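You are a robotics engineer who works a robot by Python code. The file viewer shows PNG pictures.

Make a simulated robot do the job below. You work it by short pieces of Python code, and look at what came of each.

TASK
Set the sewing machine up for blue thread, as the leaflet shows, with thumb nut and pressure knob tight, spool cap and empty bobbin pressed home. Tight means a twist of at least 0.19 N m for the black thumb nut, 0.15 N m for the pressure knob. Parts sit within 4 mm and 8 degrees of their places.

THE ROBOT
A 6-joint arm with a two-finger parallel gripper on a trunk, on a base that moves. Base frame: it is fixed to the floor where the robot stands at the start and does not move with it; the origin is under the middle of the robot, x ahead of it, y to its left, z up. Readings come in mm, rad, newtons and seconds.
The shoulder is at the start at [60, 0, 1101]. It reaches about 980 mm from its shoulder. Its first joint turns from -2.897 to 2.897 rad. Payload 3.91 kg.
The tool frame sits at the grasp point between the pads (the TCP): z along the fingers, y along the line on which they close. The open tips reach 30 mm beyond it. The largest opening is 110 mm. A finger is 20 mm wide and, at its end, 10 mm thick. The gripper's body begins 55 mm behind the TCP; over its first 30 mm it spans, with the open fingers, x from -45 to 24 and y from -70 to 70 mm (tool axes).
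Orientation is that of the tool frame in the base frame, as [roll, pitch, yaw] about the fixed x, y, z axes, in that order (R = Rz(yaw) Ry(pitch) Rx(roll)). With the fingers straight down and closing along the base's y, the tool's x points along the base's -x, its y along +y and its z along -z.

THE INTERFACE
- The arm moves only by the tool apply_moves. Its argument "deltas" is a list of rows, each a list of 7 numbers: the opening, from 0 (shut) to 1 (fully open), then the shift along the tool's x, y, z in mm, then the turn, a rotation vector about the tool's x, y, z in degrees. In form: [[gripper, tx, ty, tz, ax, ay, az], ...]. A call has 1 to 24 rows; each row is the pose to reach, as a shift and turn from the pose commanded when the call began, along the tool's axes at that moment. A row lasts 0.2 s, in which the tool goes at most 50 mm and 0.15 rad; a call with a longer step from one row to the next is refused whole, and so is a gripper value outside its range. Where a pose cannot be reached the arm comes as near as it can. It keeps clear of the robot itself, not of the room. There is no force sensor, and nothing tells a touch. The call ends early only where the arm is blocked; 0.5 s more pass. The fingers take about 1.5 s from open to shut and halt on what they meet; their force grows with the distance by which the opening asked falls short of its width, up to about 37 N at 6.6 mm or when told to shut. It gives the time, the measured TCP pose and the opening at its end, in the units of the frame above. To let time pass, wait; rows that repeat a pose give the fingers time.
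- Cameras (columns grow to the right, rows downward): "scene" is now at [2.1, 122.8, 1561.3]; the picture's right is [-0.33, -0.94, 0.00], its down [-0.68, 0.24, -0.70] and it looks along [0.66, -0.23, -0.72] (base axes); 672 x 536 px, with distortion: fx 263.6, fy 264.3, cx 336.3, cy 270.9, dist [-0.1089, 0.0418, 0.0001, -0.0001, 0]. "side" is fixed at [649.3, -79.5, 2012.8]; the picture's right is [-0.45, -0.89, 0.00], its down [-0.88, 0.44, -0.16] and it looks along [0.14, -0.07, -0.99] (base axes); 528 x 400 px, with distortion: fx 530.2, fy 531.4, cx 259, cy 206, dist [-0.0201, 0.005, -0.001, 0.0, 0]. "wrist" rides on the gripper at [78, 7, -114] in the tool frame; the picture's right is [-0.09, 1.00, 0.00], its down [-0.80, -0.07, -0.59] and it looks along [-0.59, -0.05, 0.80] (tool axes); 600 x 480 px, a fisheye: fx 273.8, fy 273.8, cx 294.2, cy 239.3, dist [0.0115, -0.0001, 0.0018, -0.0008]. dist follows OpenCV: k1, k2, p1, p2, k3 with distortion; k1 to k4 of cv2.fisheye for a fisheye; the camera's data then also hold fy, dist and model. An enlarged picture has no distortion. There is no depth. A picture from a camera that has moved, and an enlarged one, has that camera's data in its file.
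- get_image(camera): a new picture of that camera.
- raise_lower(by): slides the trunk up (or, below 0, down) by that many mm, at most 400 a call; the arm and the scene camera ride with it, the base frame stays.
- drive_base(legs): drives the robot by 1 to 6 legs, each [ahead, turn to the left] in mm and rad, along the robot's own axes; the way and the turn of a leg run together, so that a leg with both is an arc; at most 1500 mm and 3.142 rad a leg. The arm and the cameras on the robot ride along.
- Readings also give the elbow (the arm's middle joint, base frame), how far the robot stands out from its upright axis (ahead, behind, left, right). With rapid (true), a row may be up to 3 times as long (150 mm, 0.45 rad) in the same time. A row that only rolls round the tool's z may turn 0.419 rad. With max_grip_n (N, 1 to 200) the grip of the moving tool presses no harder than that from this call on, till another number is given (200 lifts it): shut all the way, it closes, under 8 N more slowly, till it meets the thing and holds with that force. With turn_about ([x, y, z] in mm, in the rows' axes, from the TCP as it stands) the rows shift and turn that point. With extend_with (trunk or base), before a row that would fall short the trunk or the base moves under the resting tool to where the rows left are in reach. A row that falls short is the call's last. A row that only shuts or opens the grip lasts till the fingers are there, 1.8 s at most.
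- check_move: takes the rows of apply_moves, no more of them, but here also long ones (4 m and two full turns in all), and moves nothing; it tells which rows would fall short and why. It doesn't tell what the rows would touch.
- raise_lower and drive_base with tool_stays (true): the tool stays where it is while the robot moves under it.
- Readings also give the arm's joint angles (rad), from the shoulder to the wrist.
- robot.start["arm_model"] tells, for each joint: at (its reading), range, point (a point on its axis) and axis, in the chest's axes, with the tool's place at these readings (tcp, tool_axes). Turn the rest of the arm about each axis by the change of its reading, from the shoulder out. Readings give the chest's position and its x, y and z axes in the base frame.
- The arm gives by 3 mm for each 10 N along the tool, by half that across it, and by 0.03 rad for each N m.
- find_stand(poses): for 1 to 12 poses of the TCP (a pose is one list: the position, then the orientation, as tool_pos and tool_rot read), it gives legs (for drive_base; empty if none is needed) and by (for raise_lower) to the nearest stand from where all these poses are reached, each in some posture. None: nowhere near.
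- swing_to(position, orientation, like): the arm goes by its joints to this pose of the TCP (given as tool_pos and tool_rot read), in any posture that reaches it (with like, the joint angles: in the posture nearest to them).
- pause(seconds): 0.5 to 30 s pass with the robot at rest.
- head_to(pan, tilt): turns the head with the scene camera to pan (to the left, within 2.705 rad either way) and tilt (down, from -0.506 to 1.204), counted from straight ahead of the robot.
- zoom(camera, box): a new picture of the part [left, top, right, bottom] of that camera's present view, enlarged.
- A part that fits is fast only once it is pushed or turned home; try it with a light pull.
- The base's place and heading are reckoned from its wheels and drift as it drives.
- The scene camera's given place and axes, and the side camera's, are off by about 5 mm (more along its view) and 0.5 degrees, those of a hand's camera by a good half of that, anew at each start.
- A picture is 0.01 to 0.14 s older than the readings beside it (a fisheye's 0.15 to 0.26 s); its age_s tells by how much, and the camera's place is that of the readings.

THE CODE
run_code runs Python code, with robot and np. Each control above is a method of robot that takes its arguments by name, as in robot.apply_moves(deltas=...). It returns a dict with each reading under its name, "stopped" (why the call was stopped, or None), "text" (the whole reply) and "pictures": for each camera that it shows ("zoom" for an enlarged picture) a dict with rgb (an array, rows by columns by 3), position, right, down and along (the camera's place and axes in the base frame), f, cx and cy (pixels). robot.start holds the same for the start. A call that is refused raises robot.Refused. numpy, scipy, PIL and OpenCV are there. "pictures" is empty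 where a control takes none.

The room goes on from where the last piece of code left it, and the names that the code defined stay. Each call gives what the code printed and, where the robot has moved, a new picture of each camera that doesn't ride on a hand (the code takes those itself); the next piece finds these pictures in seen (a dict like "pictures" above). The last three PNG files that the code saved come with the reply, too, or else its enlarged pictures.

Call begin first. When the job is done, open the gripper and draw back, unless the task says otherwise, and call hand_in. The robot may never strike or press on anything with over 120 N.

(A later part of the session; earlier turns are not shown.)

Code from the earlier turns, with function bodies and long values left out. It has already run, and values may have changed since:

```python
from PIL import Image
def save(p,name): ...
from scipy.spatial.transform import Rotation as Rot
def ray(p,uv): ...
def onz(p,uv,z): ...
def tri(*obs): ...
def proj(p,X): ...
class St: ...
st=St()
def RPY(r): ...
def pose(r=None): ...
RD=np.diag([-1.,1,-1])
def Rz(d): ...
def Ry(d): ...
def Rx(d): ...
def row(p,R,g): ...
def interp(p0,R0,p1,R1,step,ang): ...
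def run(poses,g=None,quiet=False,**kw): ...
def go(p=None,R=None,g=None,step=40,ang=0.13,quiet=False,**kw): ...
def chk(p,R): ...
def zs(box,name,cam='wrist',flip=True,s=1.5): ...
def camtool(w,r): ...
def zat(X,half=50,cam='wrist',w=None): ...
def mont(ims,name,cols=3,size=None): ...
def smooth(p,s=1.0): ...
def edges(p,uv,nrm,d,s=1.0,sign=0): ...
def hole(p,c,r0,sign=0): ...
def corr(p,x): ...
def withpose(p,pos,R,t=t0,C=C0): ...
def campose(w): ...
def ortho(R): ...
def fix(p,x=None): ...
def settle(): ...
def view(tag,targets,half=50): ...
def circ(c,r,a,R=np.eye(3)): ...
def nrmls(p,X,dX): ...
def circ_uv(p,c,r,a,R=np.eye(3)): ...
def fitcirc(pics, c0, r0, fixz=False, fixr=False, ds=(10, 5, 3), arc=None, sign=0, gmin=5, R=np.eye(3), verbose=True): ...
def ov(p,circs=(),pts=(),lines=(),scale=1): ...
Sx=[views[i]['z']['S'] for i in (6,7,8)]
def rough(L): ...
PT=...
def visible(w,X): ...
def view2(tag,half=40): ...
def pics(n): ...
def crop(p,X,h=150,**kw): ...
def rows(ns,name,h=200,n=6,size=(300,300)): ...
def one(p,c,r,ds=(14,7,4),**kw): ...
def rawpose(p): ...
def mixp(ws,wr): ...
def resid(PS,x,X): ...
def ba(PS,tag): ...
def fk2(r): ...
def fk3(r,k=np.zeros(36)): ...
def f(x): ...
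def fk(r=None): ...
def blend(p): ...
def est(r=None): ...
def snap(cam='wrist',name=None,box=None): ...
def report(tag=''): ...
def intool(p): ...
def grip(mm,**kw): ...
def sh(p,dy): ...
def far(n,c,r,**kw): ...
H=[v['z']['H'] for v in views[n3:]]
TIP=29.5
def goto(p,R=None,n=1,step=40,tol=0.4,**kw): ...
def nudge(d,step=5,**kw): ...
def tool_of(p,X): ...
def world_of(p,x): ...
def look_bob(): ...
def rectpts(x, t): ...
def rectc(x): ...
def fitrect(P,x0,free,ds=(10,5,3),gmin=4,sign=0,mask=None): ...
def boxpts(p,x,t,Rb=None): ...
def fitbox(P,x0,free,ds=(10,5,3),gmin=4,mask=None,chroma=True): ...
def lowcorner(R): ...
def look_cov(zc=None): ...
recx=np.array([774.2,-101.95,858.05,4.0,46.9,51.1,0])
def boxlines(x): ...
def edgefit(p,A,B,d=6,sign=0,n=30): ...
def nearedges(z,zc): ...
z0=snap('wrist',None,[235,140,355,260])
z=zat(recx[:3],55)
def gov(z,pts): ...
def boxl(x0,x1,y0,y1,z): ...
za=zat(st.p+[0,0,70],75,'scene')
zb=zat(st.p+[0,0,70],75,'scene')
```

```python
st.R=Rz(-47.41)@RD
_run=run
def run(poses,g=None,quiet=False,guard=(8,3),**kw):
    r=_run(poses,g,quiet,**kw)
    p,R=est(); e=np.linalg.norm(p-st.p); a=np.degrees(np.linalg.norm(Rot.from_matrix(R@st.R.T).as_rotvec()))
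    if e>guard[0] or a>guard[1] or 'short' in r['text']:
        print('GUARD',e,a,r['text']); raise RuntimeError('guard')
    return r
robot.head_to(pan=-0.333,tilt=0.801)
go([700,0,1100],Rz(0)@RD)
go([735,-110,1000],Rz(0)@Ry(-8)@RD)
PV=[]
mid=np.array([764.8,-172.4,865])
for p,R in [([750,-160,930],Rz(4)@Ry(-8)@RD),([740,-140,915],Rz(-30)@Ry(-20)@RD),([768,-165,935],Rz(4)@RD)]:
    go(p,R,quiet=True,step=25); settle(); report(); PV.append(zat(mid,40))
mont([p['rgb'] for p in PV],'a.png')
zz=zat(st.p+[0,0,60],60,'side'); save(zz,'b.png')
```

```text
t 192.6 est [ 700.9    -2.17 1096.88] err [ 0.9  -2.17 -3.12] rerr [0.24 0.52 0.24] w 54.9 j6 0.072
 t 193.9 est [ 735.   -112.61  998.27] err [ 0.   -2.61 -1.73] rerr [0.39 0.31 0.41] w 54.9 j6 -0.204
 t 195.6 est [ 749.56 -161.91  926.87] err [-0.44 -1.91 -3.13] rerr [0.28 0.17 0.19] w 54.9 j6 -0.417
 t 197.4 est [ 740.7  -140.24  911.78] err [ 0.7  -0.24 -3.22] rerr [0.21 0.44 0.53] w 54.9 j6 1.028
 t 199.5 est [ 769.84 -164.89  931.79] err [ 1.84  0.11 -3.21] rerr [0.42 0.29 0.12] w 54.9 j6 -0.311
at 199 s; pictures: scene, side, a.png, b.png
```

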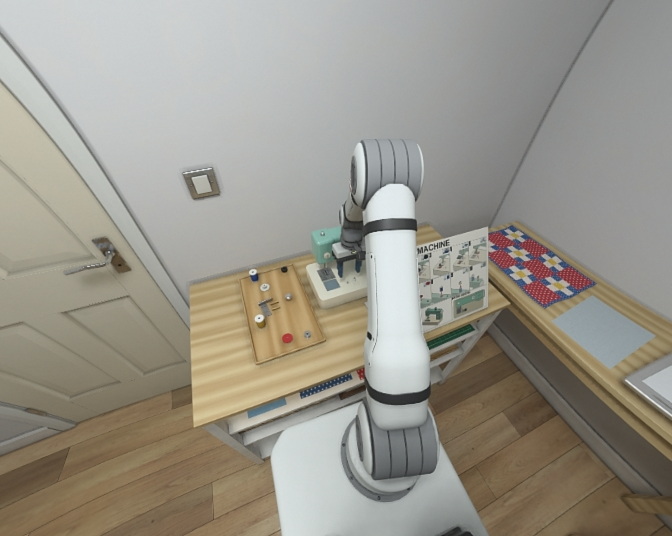

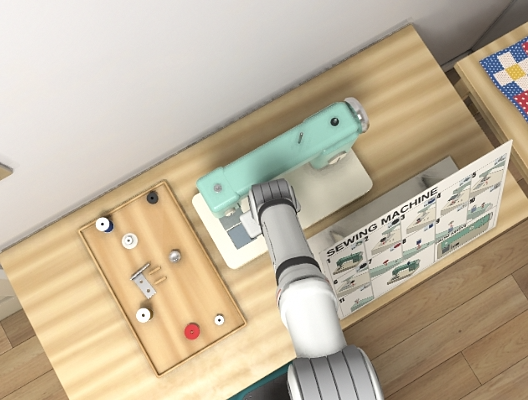

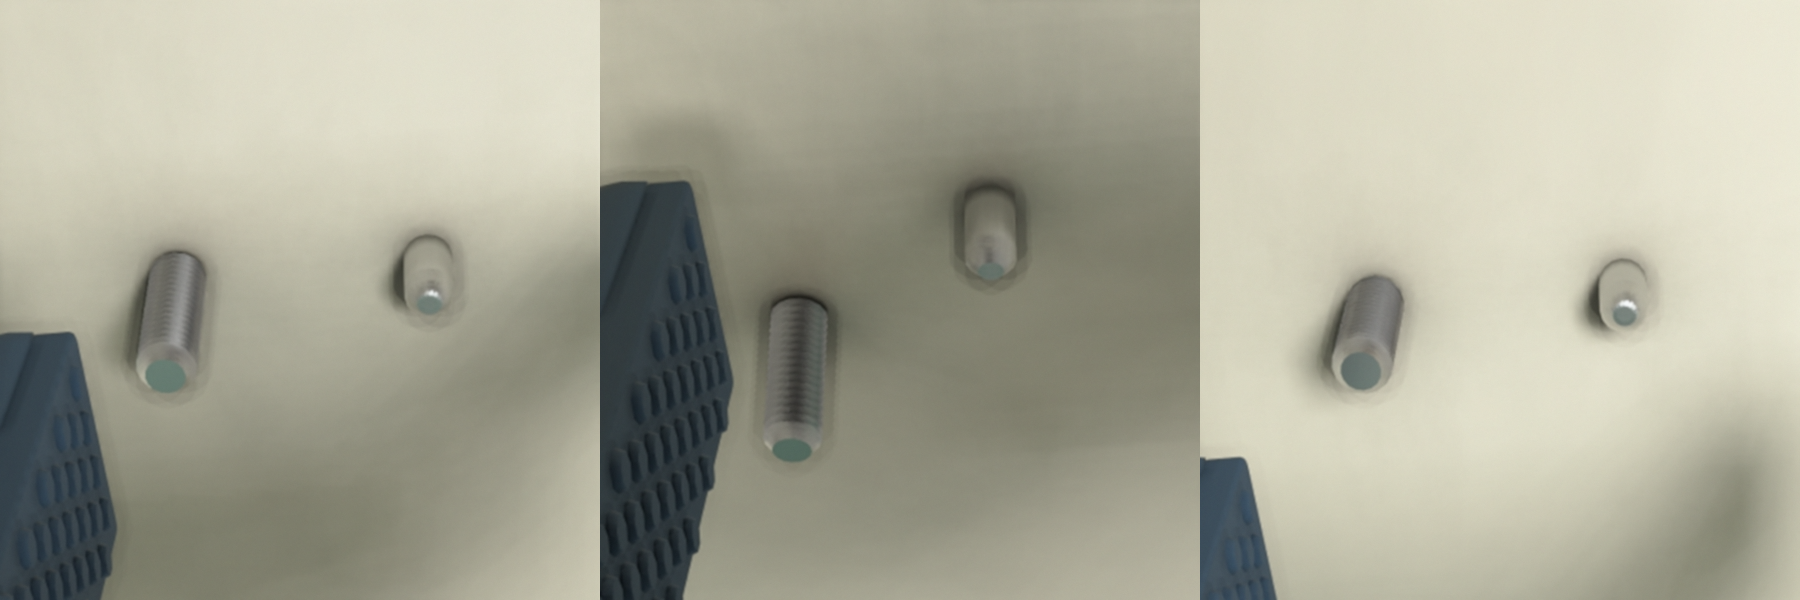

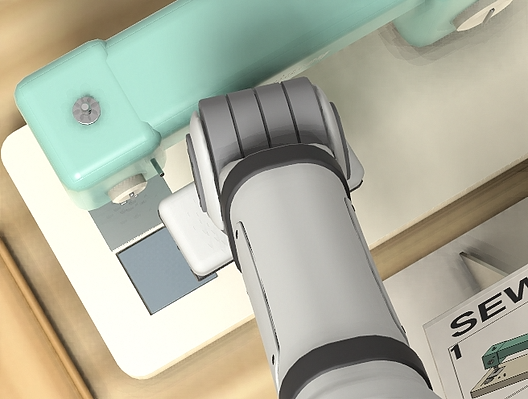

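```python
st.R=Rot.from_rotvec(np.radians([0.29,0.33,0.28])).as_matrix()@st.R; st.p=st.p+[0.7,-0.5,-1.3]; st.bias=np.array([0,-0.5,-1.8])
stud=tri(*zip(PV,[(166,376),(192,450),(160,371)]),(H[0],(105,151)),(Sx[0],(152,368)));print(stud)
pin=tri(*zip(PV,[(430,305),(390,271),(424,316)]),*zip(Sx,[(333,306),(291,325),(322,286)]));print(pin)
stud,rs=fitcirc(PV,stud[0],2,ds=(6,3,3)); pin,rp=fitcirc(PV,pin[0],1.2,ds=(5,3,3))
print(pin-stud,np.degrees(np.arctan2(*(pin-stud)[1::-1])))
sb,r_=fitcirc(PV,np.r_[stud[:2],858],3,arc=(0,70),ds=(6,3,3)); pb,r_=fitcirc(PV,np.r_[pin[:2],858],2.5,arc=(0,70),ds=(6,3,3))
GV=pics('guide')
mont([ov(p,pts=[PT['g1'],PT['g2']]) for p in GV[:6]],'a.png')
```

```text
(array([ 765.24, -185.96,  876.48]), array([0.59, 0.52, 0.34, 0.96, 0.32]))
(array([ 764.19, -160.1 ,  866.65]), array([0.5 , 0.89, 0.3 , 0.17, 0.71, 0.33]))
circ [ 764.39 -185.82  876.69] d 3.89 res [0.17 0.1  2.54] n [90, 90, 56]
circ [ 764.34 -160.1   867.02] d 2.15 res [1.78 1.43 0.34] n [61, 66, 90]
[-0.05 25.72 -9.67] 90.10313339322944
circ [ 764.89 -186.16  858.17] d 5.94 res [1.2  0.18 0.29] n [35, 35, 35]
circ [ 764.55 -159.99  856.79] d 4.96 res [0.43 1.29 0.19] n [35, 35, 35]
at 199 s; pictures: a.png
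```

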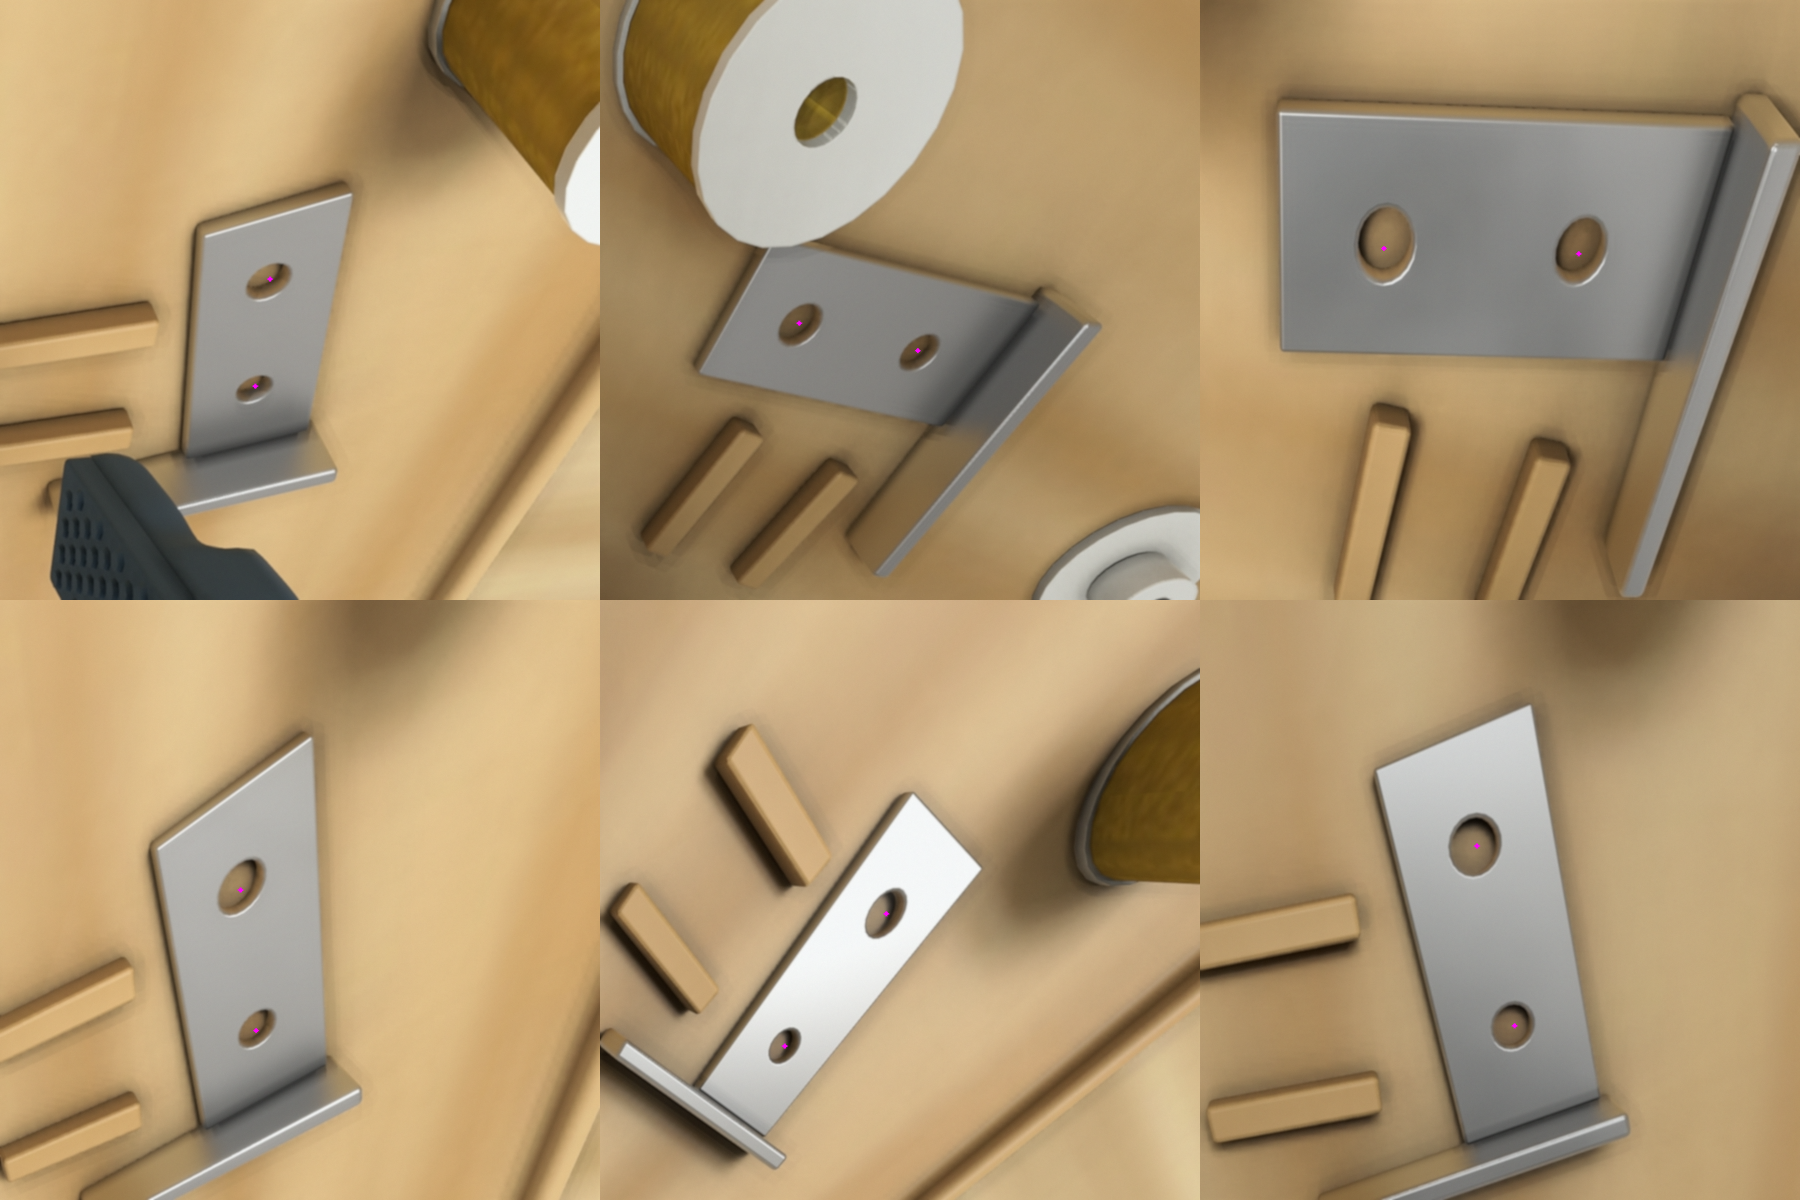

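```python
for p,(a,b) in zip(PV,[((166,376),(430,305)),((192,450),(390,271)),((160,371),(424,316))]):
    sb,_=fitcirc([p],np.r_[765.2,-186,858],3,arc=(0,75),ds=(8,4,3),fixz=True,fixr=True,verbose=False,sign=1); pb,_=fitcirc([p],np.r_[763.8,-160,858],2.5,arc=(0,75),ds=(8,4,3),fixz=True,fixr=True,verbose=False,sign=1)
    d=pb-sb
    def zon(uv,c):
        o,v=ray(p,uv); t=((c-o)[:2]@v[:2])/(v[:2]@v[:2]); return o+t*v
    print(sb,pb,np.linalg.norm(d),np.degrees(np.arctan2(d[1],d[0])),zon(a,sb),zon(b,pb))
gu=(PT['g2']-PT['g1']); gu[2]=0; gyaw=np.degrees(np.arctan2(gu[1],gu[0])); print(gyaw,np.linalg.norm(gu))
def gl(X): return Rz(gyaw).T@(X-PT['g1'])
for n,L in [('end left',[(0,(353,193)),(2,(80,112)),(3,(312,138)),(4,(382,269)),(5,(332,105))]),('end right',[(0,(204,237)),(1,(101,374)),(2,(82,350)),(3,(156,252)),(4,(313,193)),(5,(176,171))]),('fence top outer left',[(0,(337,477)),(1,(502,326)),(2,(599,143)),(3,(362,500)),(4,(179,569)),(5,(430,531))]),('fence top outer right',[(1,(282,577)),(2,(441,596))])]:
    X,e=tri(*[(GV[i],uv) for i,uv in L]); print(n,gl(X),e)
print('yellow',gl(PT['yel']))
```

```text
[ 764.87 -185.98  858.  ] [ 763.21 -160.11  858.  ] 25.92555214456006 93.66295789378971 [ 764.9  -185.84  875.97] [ 763.21 -160.01  867.26]
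[ 765.   -186.34  858.  ] [ 763.26 -160.3   858.  ] 26.088870529517152 93.82248943425009 [ 765.   -186.33  876.07] [ 763.15 -160.46  867.27]
[ 765.93 -185.99  858.  ] [ 764.14 -160.03  858.  ] 26.02557453786883 93.93571720553446 [ 765.91 -186.03  875.75] [ 764.14 -160.06  867.57]
13.383499688566614 25.95195104198968
end left [-13.47  11.78  -0.04] [0.26 0.19 0.29 0.02 0.21]
end right [-13.42 -11.77   0.26] [0.28 0.47 0.52 0.28 0.02 0.24]
fence top outer left [45.08 13.75 12.08] [0.11 0.44 0.29 0.42 0.19 0.36]
fence top outer right [ 46.49 -40.58  10.2 ] [0.37 0.37]
yellow [-41.19  33.18  37.04]
at 199 s; pictures: none, as the robot has not moved
```

```python
stud=np.array([765.3,-186.1,876.0]); pin=np.array([763.55,-160.15,867.3])
go([745,-120,960],Rz(0)@RD,quiet=True,step=25)
go([740,0,980],Rz(-30)@RD,quiet=True)
grip(69)
Rg=Rz(gyaw-90)@RD
tipg=PT['g1']+Rz(gyaw)@[16,-2,0]; tipg[2]=806.6
pg=tipg-Rg@[0,0.2,TIP]
go(pg+[0,0,110],Rg,quiet=True)
goto(pg+[0,0,55],Rg,step=20,n=0)
def look_g(z,a,b,ds=(10,4,3)):
    g1,r1=fitcirc([z],a,3.8,fixz=True,ds=ds,sign=1,verbose=False); g2,r2=fitcirc([z],b,3.3,fixz=True,ds=ds,sign=1,verbose=False)
    d=g2-g1; print('g',g1,g2,2*r1,2*r2,'len',np.linalg.norm(d),'yaw',np.degrees(np.arctan2(d[1],d[0]))); return g1,g2
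z=zat(tipg,60); g1,g2=look_g(z,PT['g1'],PT['g2'])
Image.fromarray(ov(z,[(g1,3.8),(g2,3.3)])).save('a.png'); snap('wrist','b.png')
```

```text
width 68.6
goto err [ 1.71  1.51 -0.95] rerr [-0.23  0.1  -0.2 ] j6 1.674
g [760.83 140.13 809.11] [786.   145.97 808.95] 7.412745012497459 6.596279802773592 len 25.83682262685451 yaw 13.06549082625719
at 206 s; pictures: scene, side, a.png, b.png
```

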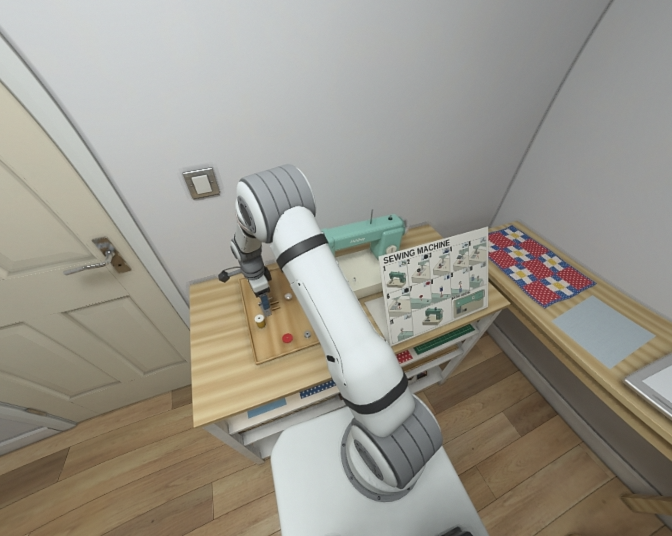

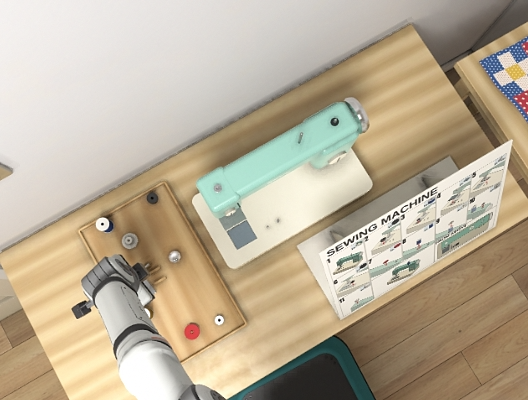

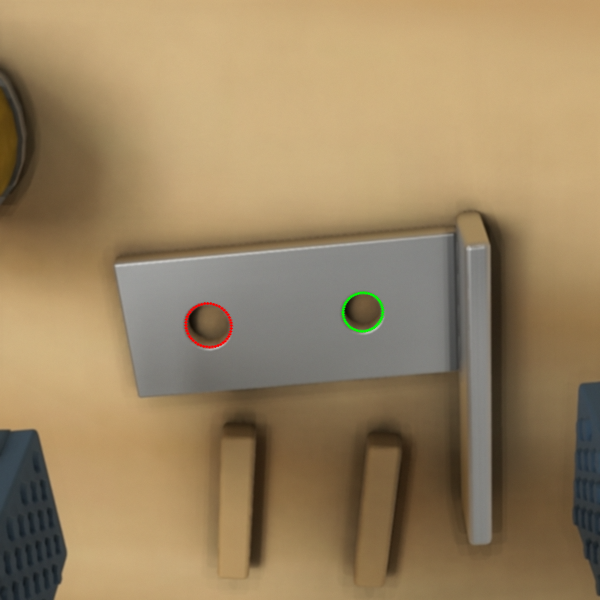

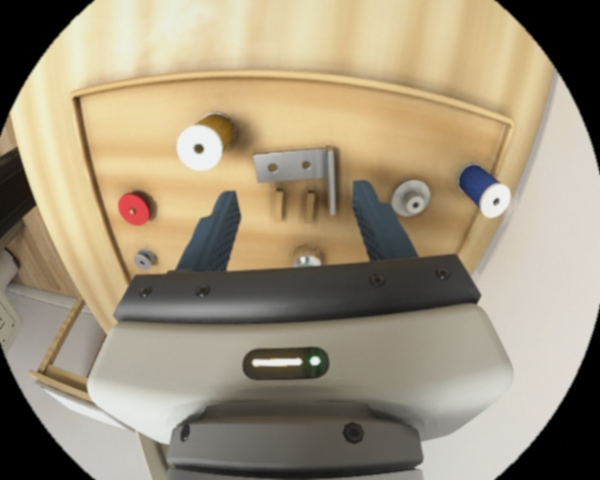

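```python
def gtarget(g1,g2):
    t=(g1+g2)/2+Rz(gyaw)@[3,-2,0]; t[2]=806.4; return t
d=gtarget(g1,g2)-world_of(z,[0,0.2,TIP]); nudge(d+[0,0,18],step=10)
z=zat(tipg,65); g1,g2=look_g(z,g1,g2); d=gtarget(g1,g2)-world_of(z,[0,0.2,TIP]); print(d)
nudge(d,step=5)
z0=zat(tipg,65); g1,g2=look_g(z0,g1,g2); d=gtarget(g1,g2)-world_of(z0,[0,0.2,TIP]); print(d)
if d[2]<-0.6: nudge([0,0,d[2]])
grip(0,max_grip_n=22)
z1=zat(tipg,65); g1,g2=look_g(z1,g1,g2); hg1,hg2=tool_of(z1,g1),tool_of(z1,g2); print(hg1,hg2)
nudge([0,0,20],step=6)
z2=zat(tipg+[0,0,20],65); a,b=look_g(z2,world_of(z2,hg1),world_of(z2,hg2)); print(tool_of(z2,a),tool_of(z2,b),st.r['width'])
mont([z0['rgb'],z1['rgb'],z2['rgb']],'a.png')
```

```text
g [760.7  139.92 809.11] [785.93 145.81 808.95] 7.300718558900106 6.536061227600454 len 25.91225649909923 yaw 13.119630049378122
[ -0.33  -0.51 -18.  ]
g [760.58 139.68 809.11] [785.7  145.59 808.95] 7.2726451418731015 6.521293735061068 len 25.809586597456732 yaw 13.250933612077706
[0.48 1.49 0.44]
width 58.8
g [760.56 139.5  809.11] [785.79 145.37 808.95] 7.281226362115977 6.541092928679019 len 25.898640777410534 yaw 13.102484504013018
[  3.12 -15.59  26.33] [ 3.05 10.31 26.47]
g [760.05 139.85 829.66] [785.01 146.72 829.47] 7.359571001040566 4.856857807216168 len 25.88300507717312 yaw 15.390672833143308
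[  3.09 -15.7   26.33] [ 4.06 10.17 26.47] 58.8
at 213 s; pictures: scene, side, a.png
```

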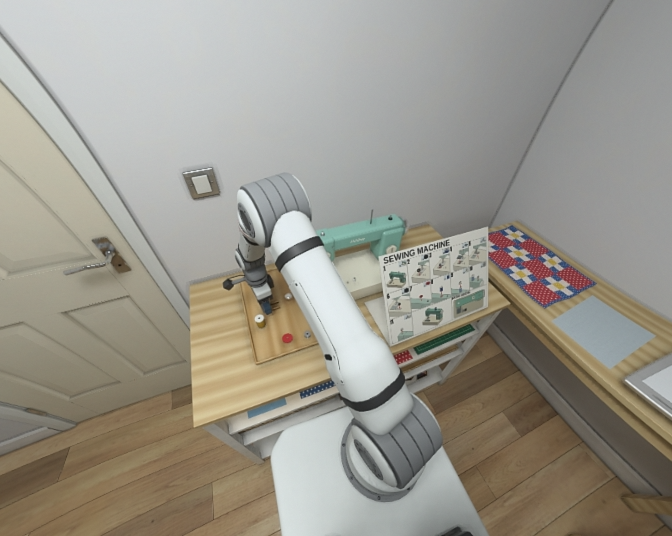

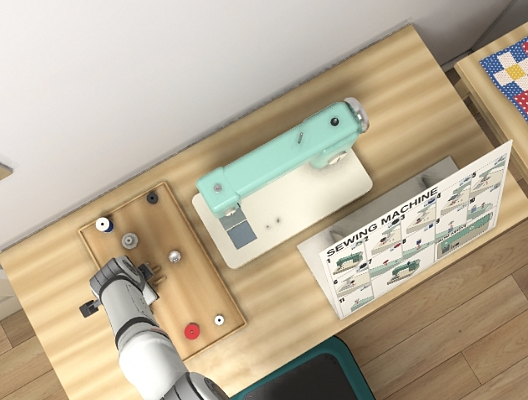

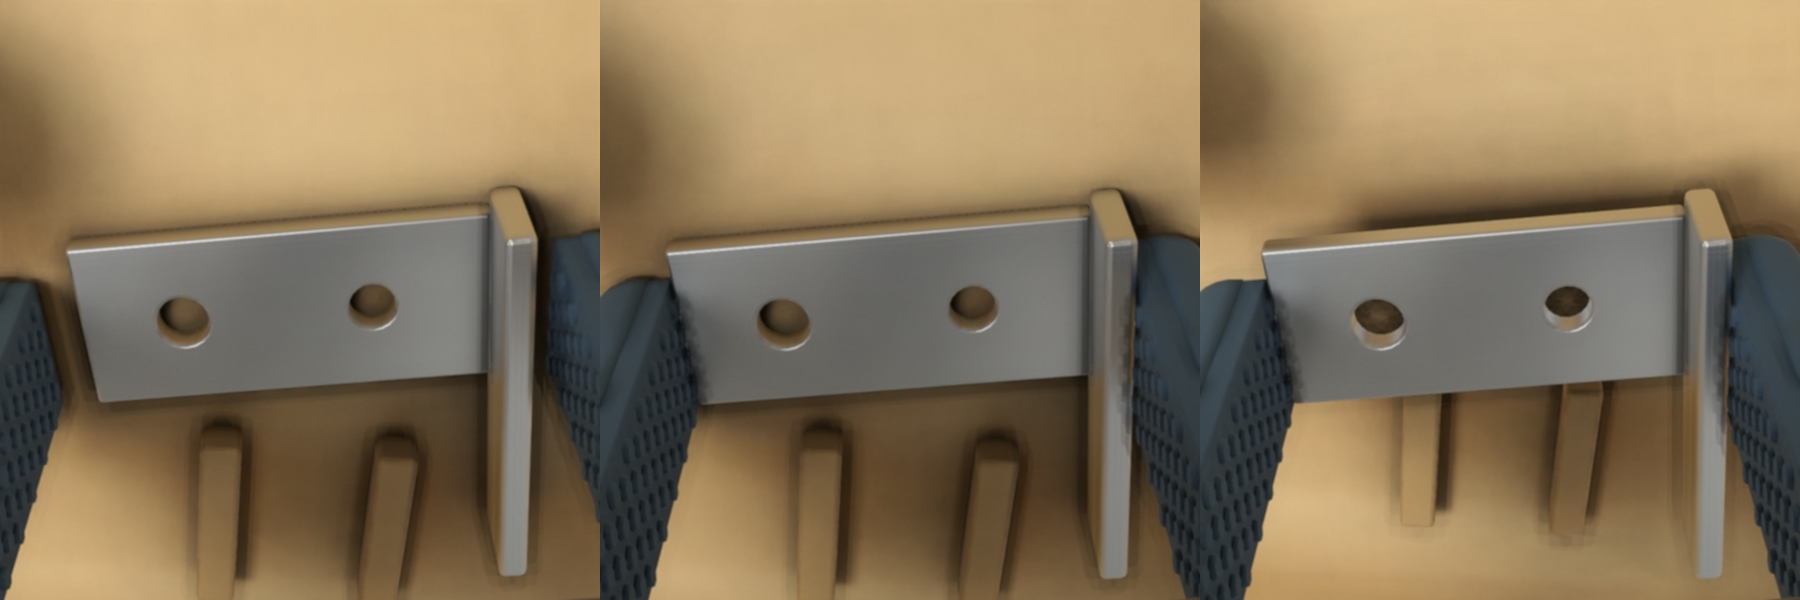

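```python
hg1=np.array([3.1,-15.62,26.4]); hg2=np.array([3.05,10.28,26.4]); hgm=(hg1+hg2)/2
Rm=Rz(3.7)@RD
go(st.p+[0,0,90],quiet=True,step=25)
go([735,0,970],Rz(-30)@RD,quiet=True,step=30)
go([735,-140,960],Rm,quiet=True,step=30)
mid=(stud+pin)/2; mid[2]=858
goto(mid+[0,0,45+3.2]-Rm@hgm,Rm,step=15,n=0)
def feet(z,s0=stud,p0=pin):
    sb,_=fitcirc([z],np.r_[s0[:2],858],3,arc=(0,70),ds=(10,5,3),fixz=True,fixr=True,verbose=False,sign=1); pb,_=fitcirc([z],np.r_[p0[:2],858],2.5,arc=(0,70),ds=(10,5,3),fixz=True,fixr=True,verbose=False,sign=1)
    return sb,pb
def look_m():
    z=snap('wrist',None,[240,130,350,240]); sb,pb=feet(z); a,b=world_of(z,hg1),world_of(z,hg2)
    print('stud off',sb-a,'pin off',pb-b)
    return z,ov(z,[(sb,3),(pb,2.5),(a,3.7),(b,3.3),(sb+[0,0,18],2),(pb+[0,0,9.3],1.1)],scale=1.5),(sb+pb-a-b)/2
z,i1,d=look_m()
nudge([d[0],d[1],d[2]+3.2+27],step=6)
z,i2,d=look_m()
mont([i1,i2],'a.png',2)
```

```text
goto err [0.83 0.44 0.47] rerr [-0.   -0.03 -0.13] j6 -0.302
stud off [ -1.08   0.2  -48.64] pin off [ -1.36   0.22 -48.65]
stud off [  0.78   1.14 -30.53] pin off [  0.8    0.78 -30.52]
at 221 s; pictures: scene, side, a.png
```

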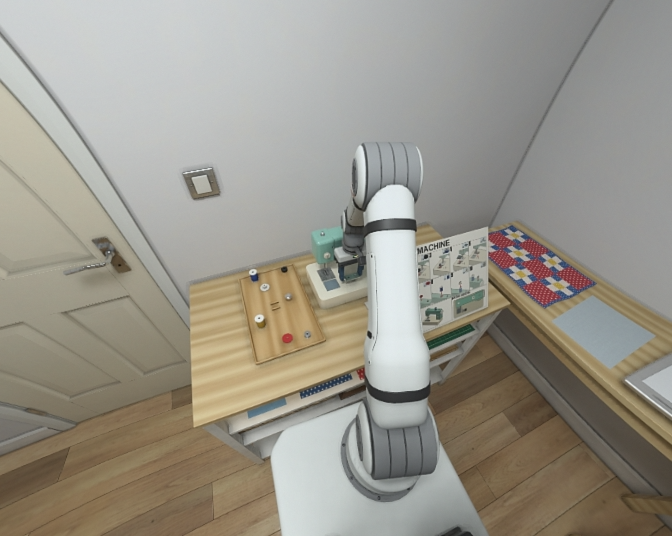

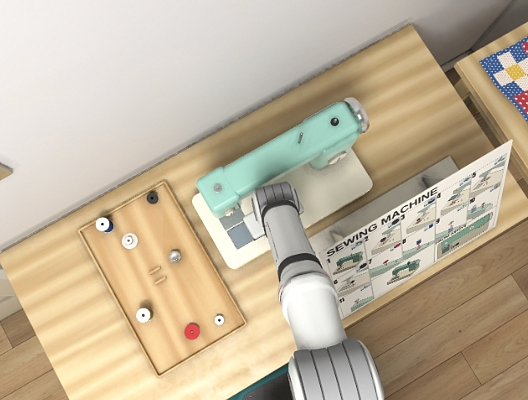

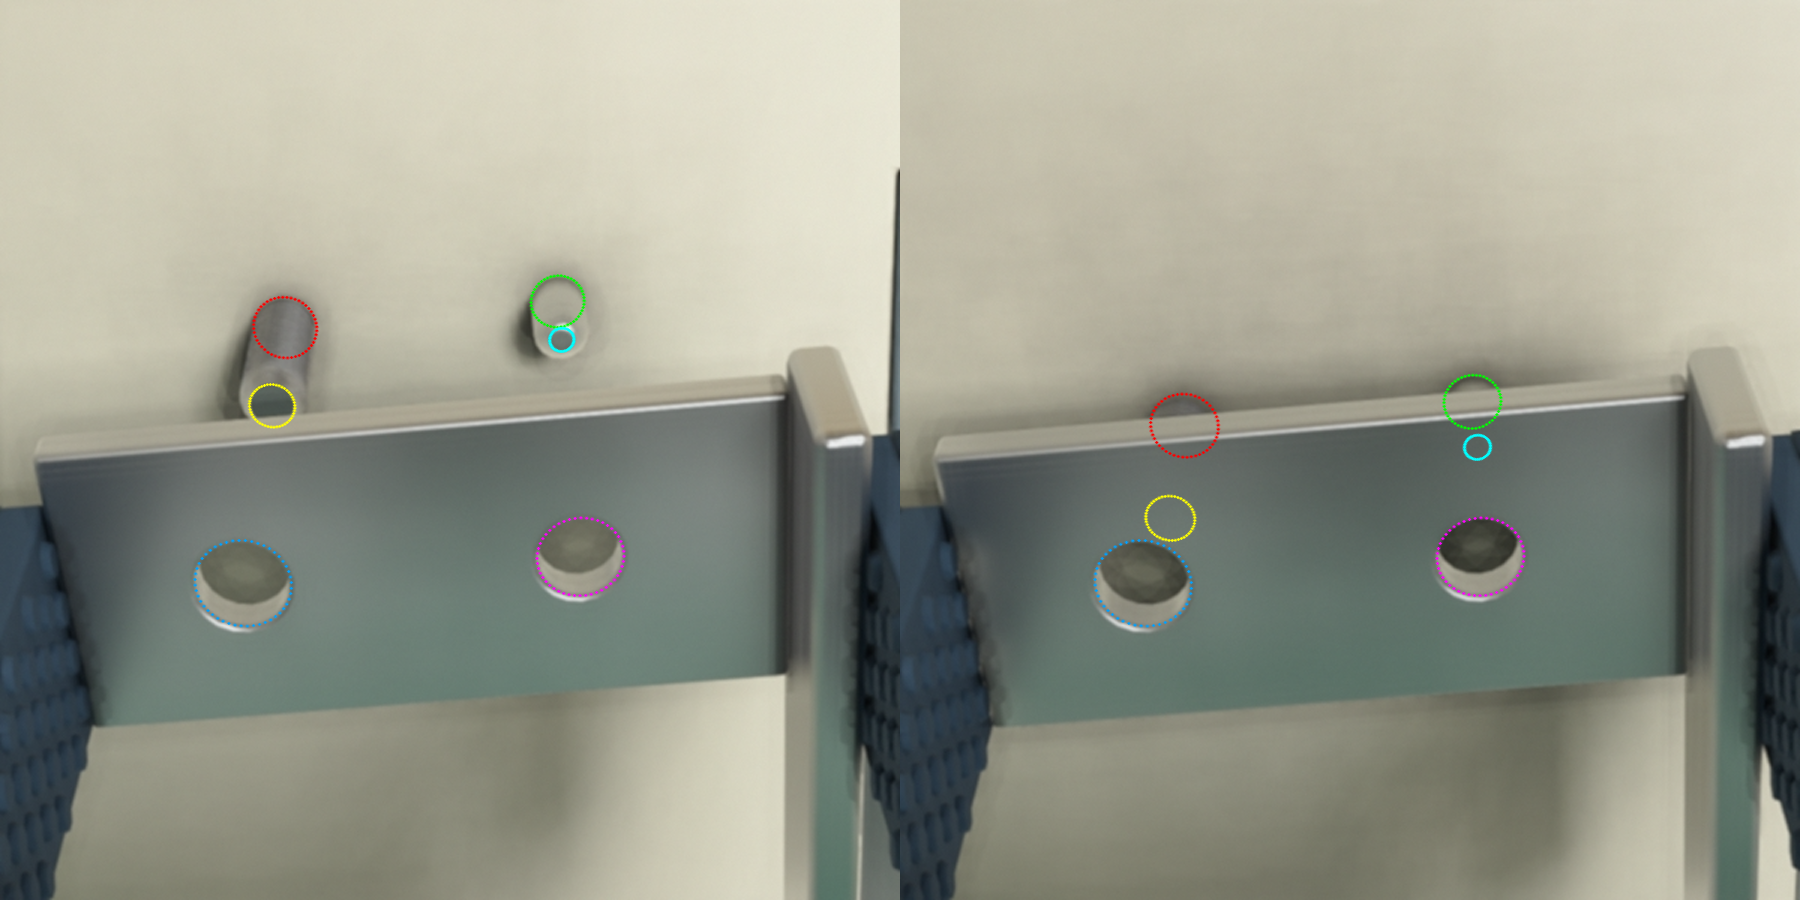

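```python
nudge([0.5,0.6,-30.5+3.2+18+1.5],step=3)
z=snap('wrist',None,[240,130,350,240]); a,b=world_of(z,hg1),world_of(z,hg2); print(a,b)
Image.fromarray(ov(z,[(a,3.7),(b,3.3),(np.r_[a[:2],876],2),(a-[0,0,3.2],3.7)],scale=2)).save('a.png')
```

```text
[ 766.51 -185.55  880.56] [ 764.97 -159.69  880.56]
at 222 s; pictures: scene, side, a.png
```

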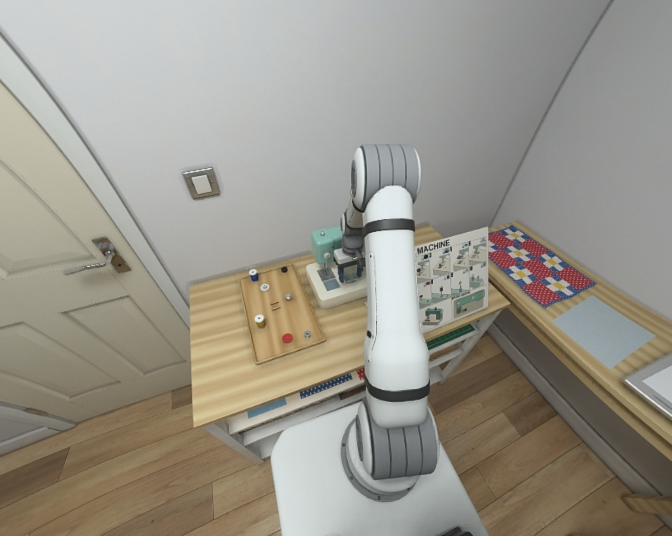

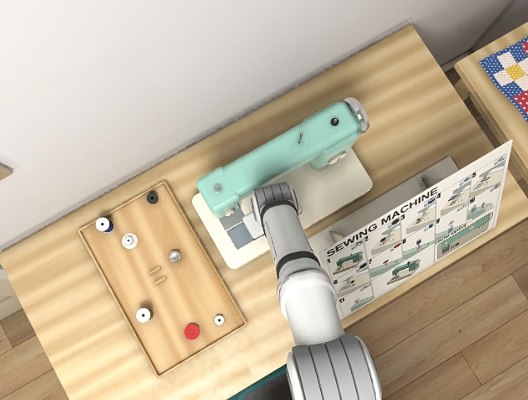

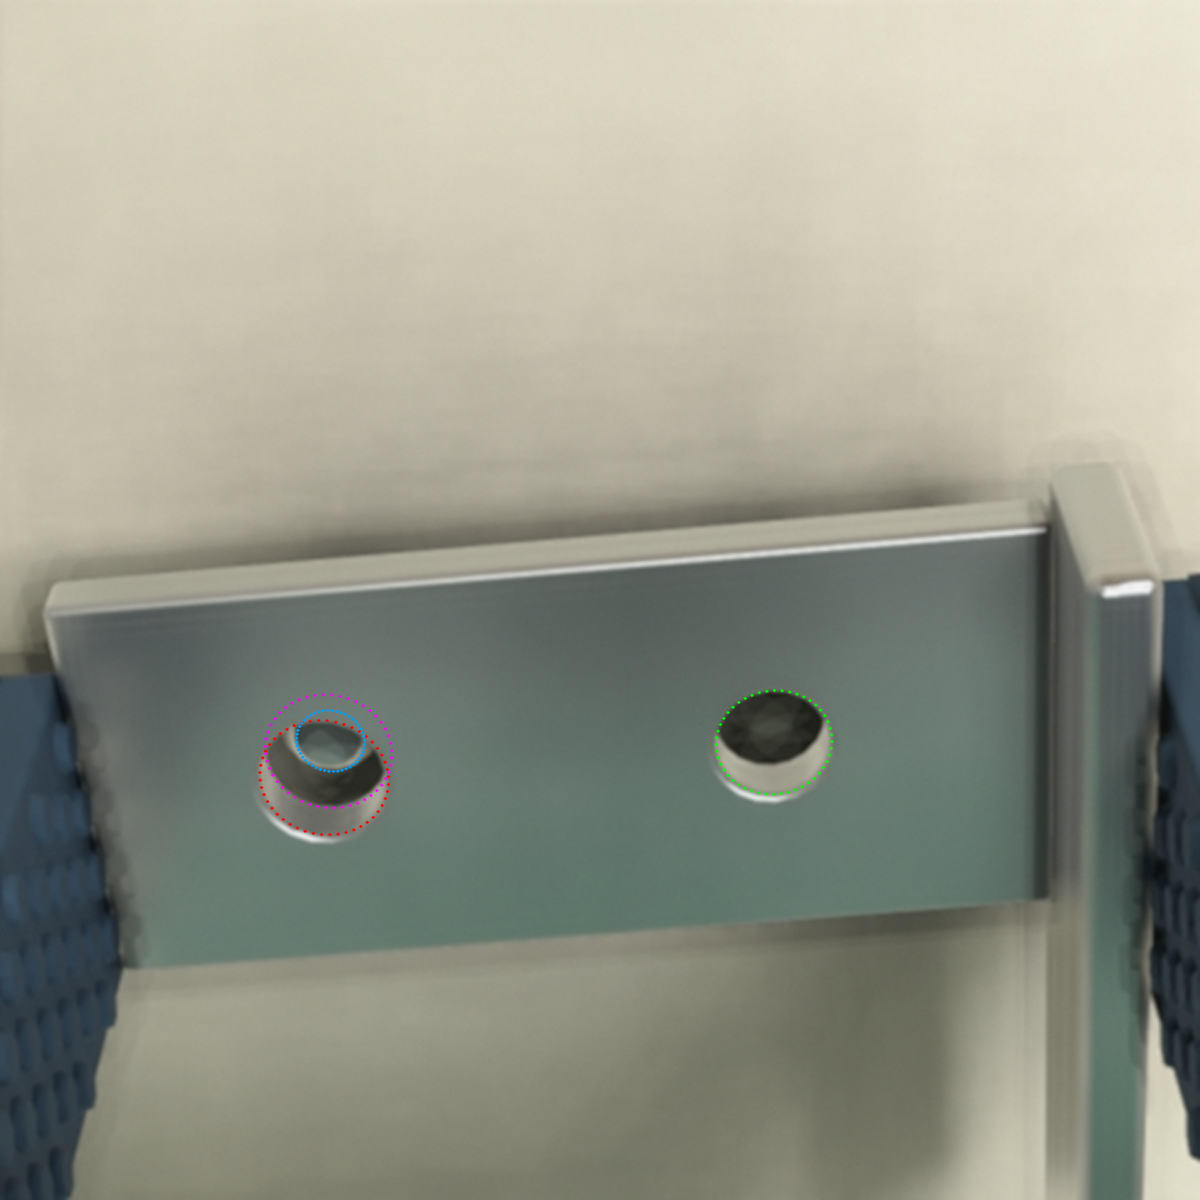

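```python
nudge([-0.1,0,-8.5],step=2); report()
z=snap('wrist',None,[240,130,350,240]); a,b=world_of(z,hg1),world_of(z,hg2); print(a,b)
Image.fromarray(ov(z,[(a,3.7),(b,3.3),(np.r_[a[:2],876],2),(np.r_[b[:2],867.3],1.1)],scale=2)).save('a.png')
```

```text
t 224.1 est [ 766.82 -169.48  898.32] err [ 1.17  0.23 -1.81] rerr [-0.   -0.01 -0.19] w 58.8 j6 -0.3
[ 764.73 -185.14  871.87] [ 763.21 -159.29  871.87]
at 224 s; pictures: scene, side, a.png
```

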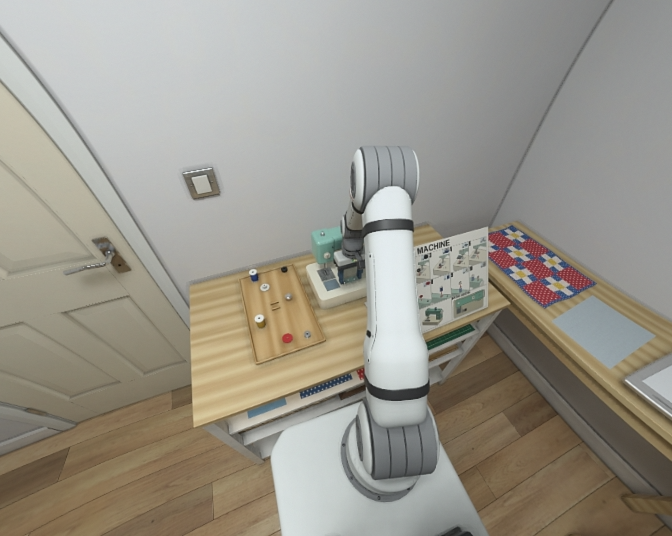

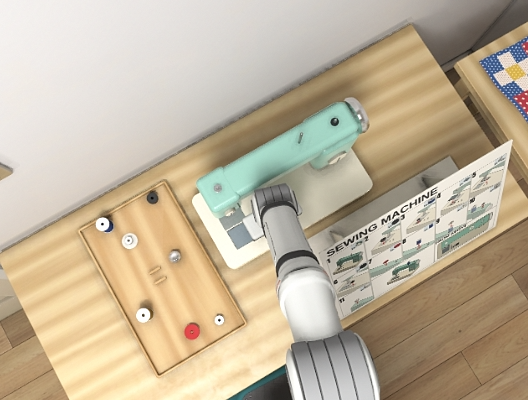

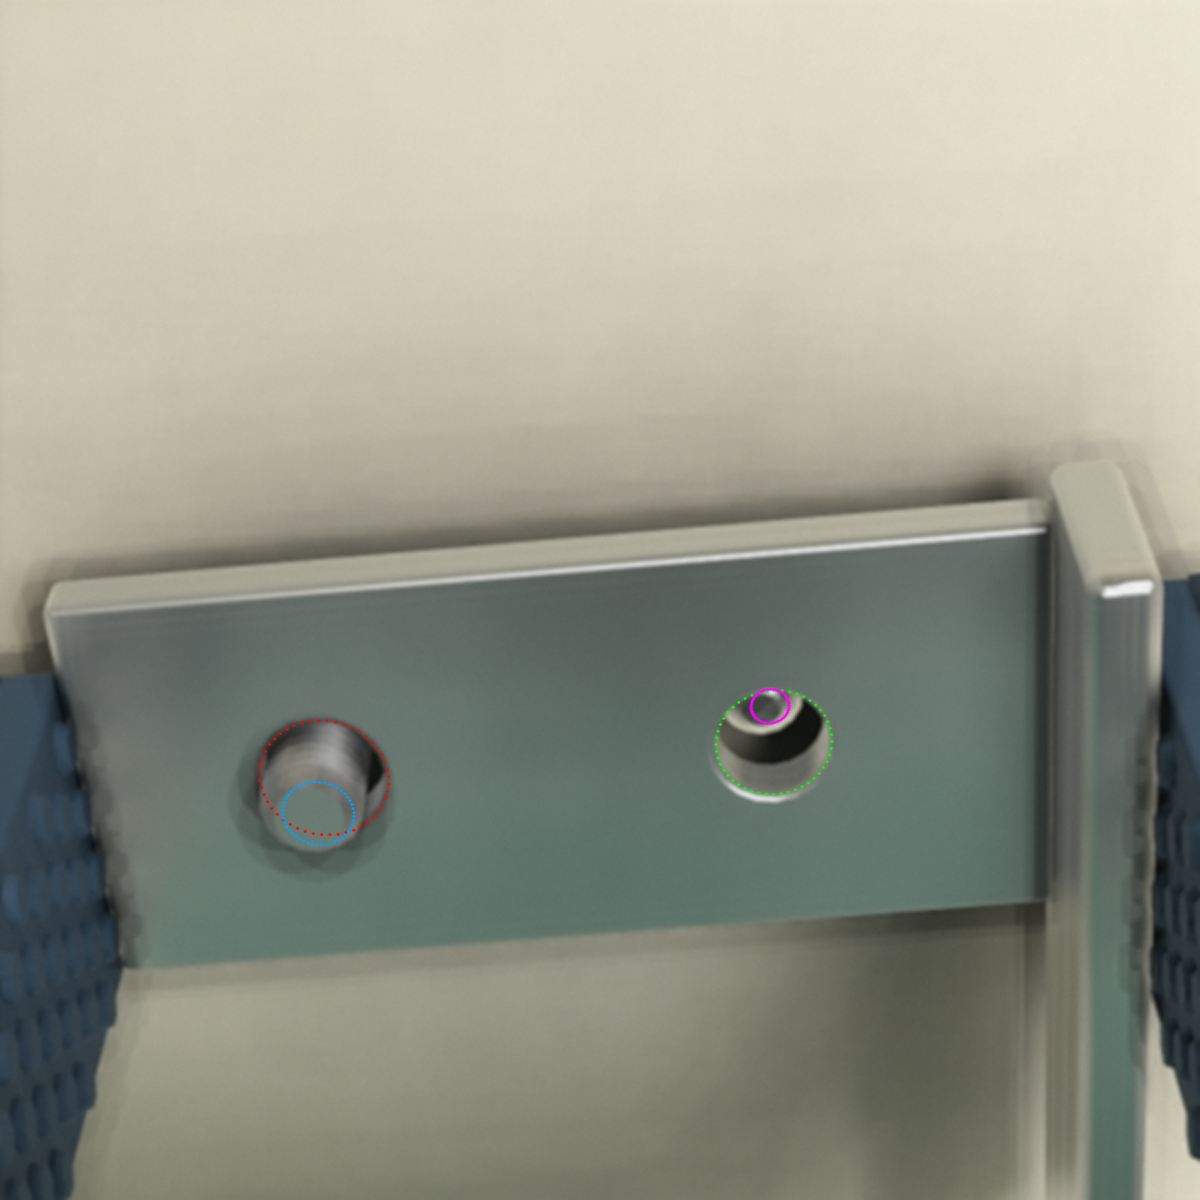

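```python
nudge([0,-0.15,-10.4],step=2); report()
z=snap('wrist',None,[240,130,350,240]); a,b=world_of(z,hg1),world_of(z,hg2); print(a,b)
assert a[2]<862.6
grip(67)
nudge([0,0,30],step=8)
z2=zat(mid,55)
g1,g2=look_g(z2,np.r_[stud[:2],861.2],np.r_[pin[:2],861.2],ds=(4,3))
mont([ov(z,scale=1.5),ov(z2,scale=1.5)],'a.png',2)
```

```text
t 226.1 est [ 766.93 -169.97  888.44] err [ 1.28 -0.12 -1.29] rerr [-0.08 -0.07 -0.14] w 58.8 j6 -0.3
[ 765.08 -185.67  862.19] [ 763.54 -159.82  862.14]
width 67.1
g [ 765.63 -185.98  861.2 ] [ 764.12 -159.86  861.2 ] 7.896452940064578 7.372053562508013 len 26.171908635136617 yaw 93.29749979480813
at 229 s; pictures: scene, side, a.png
```

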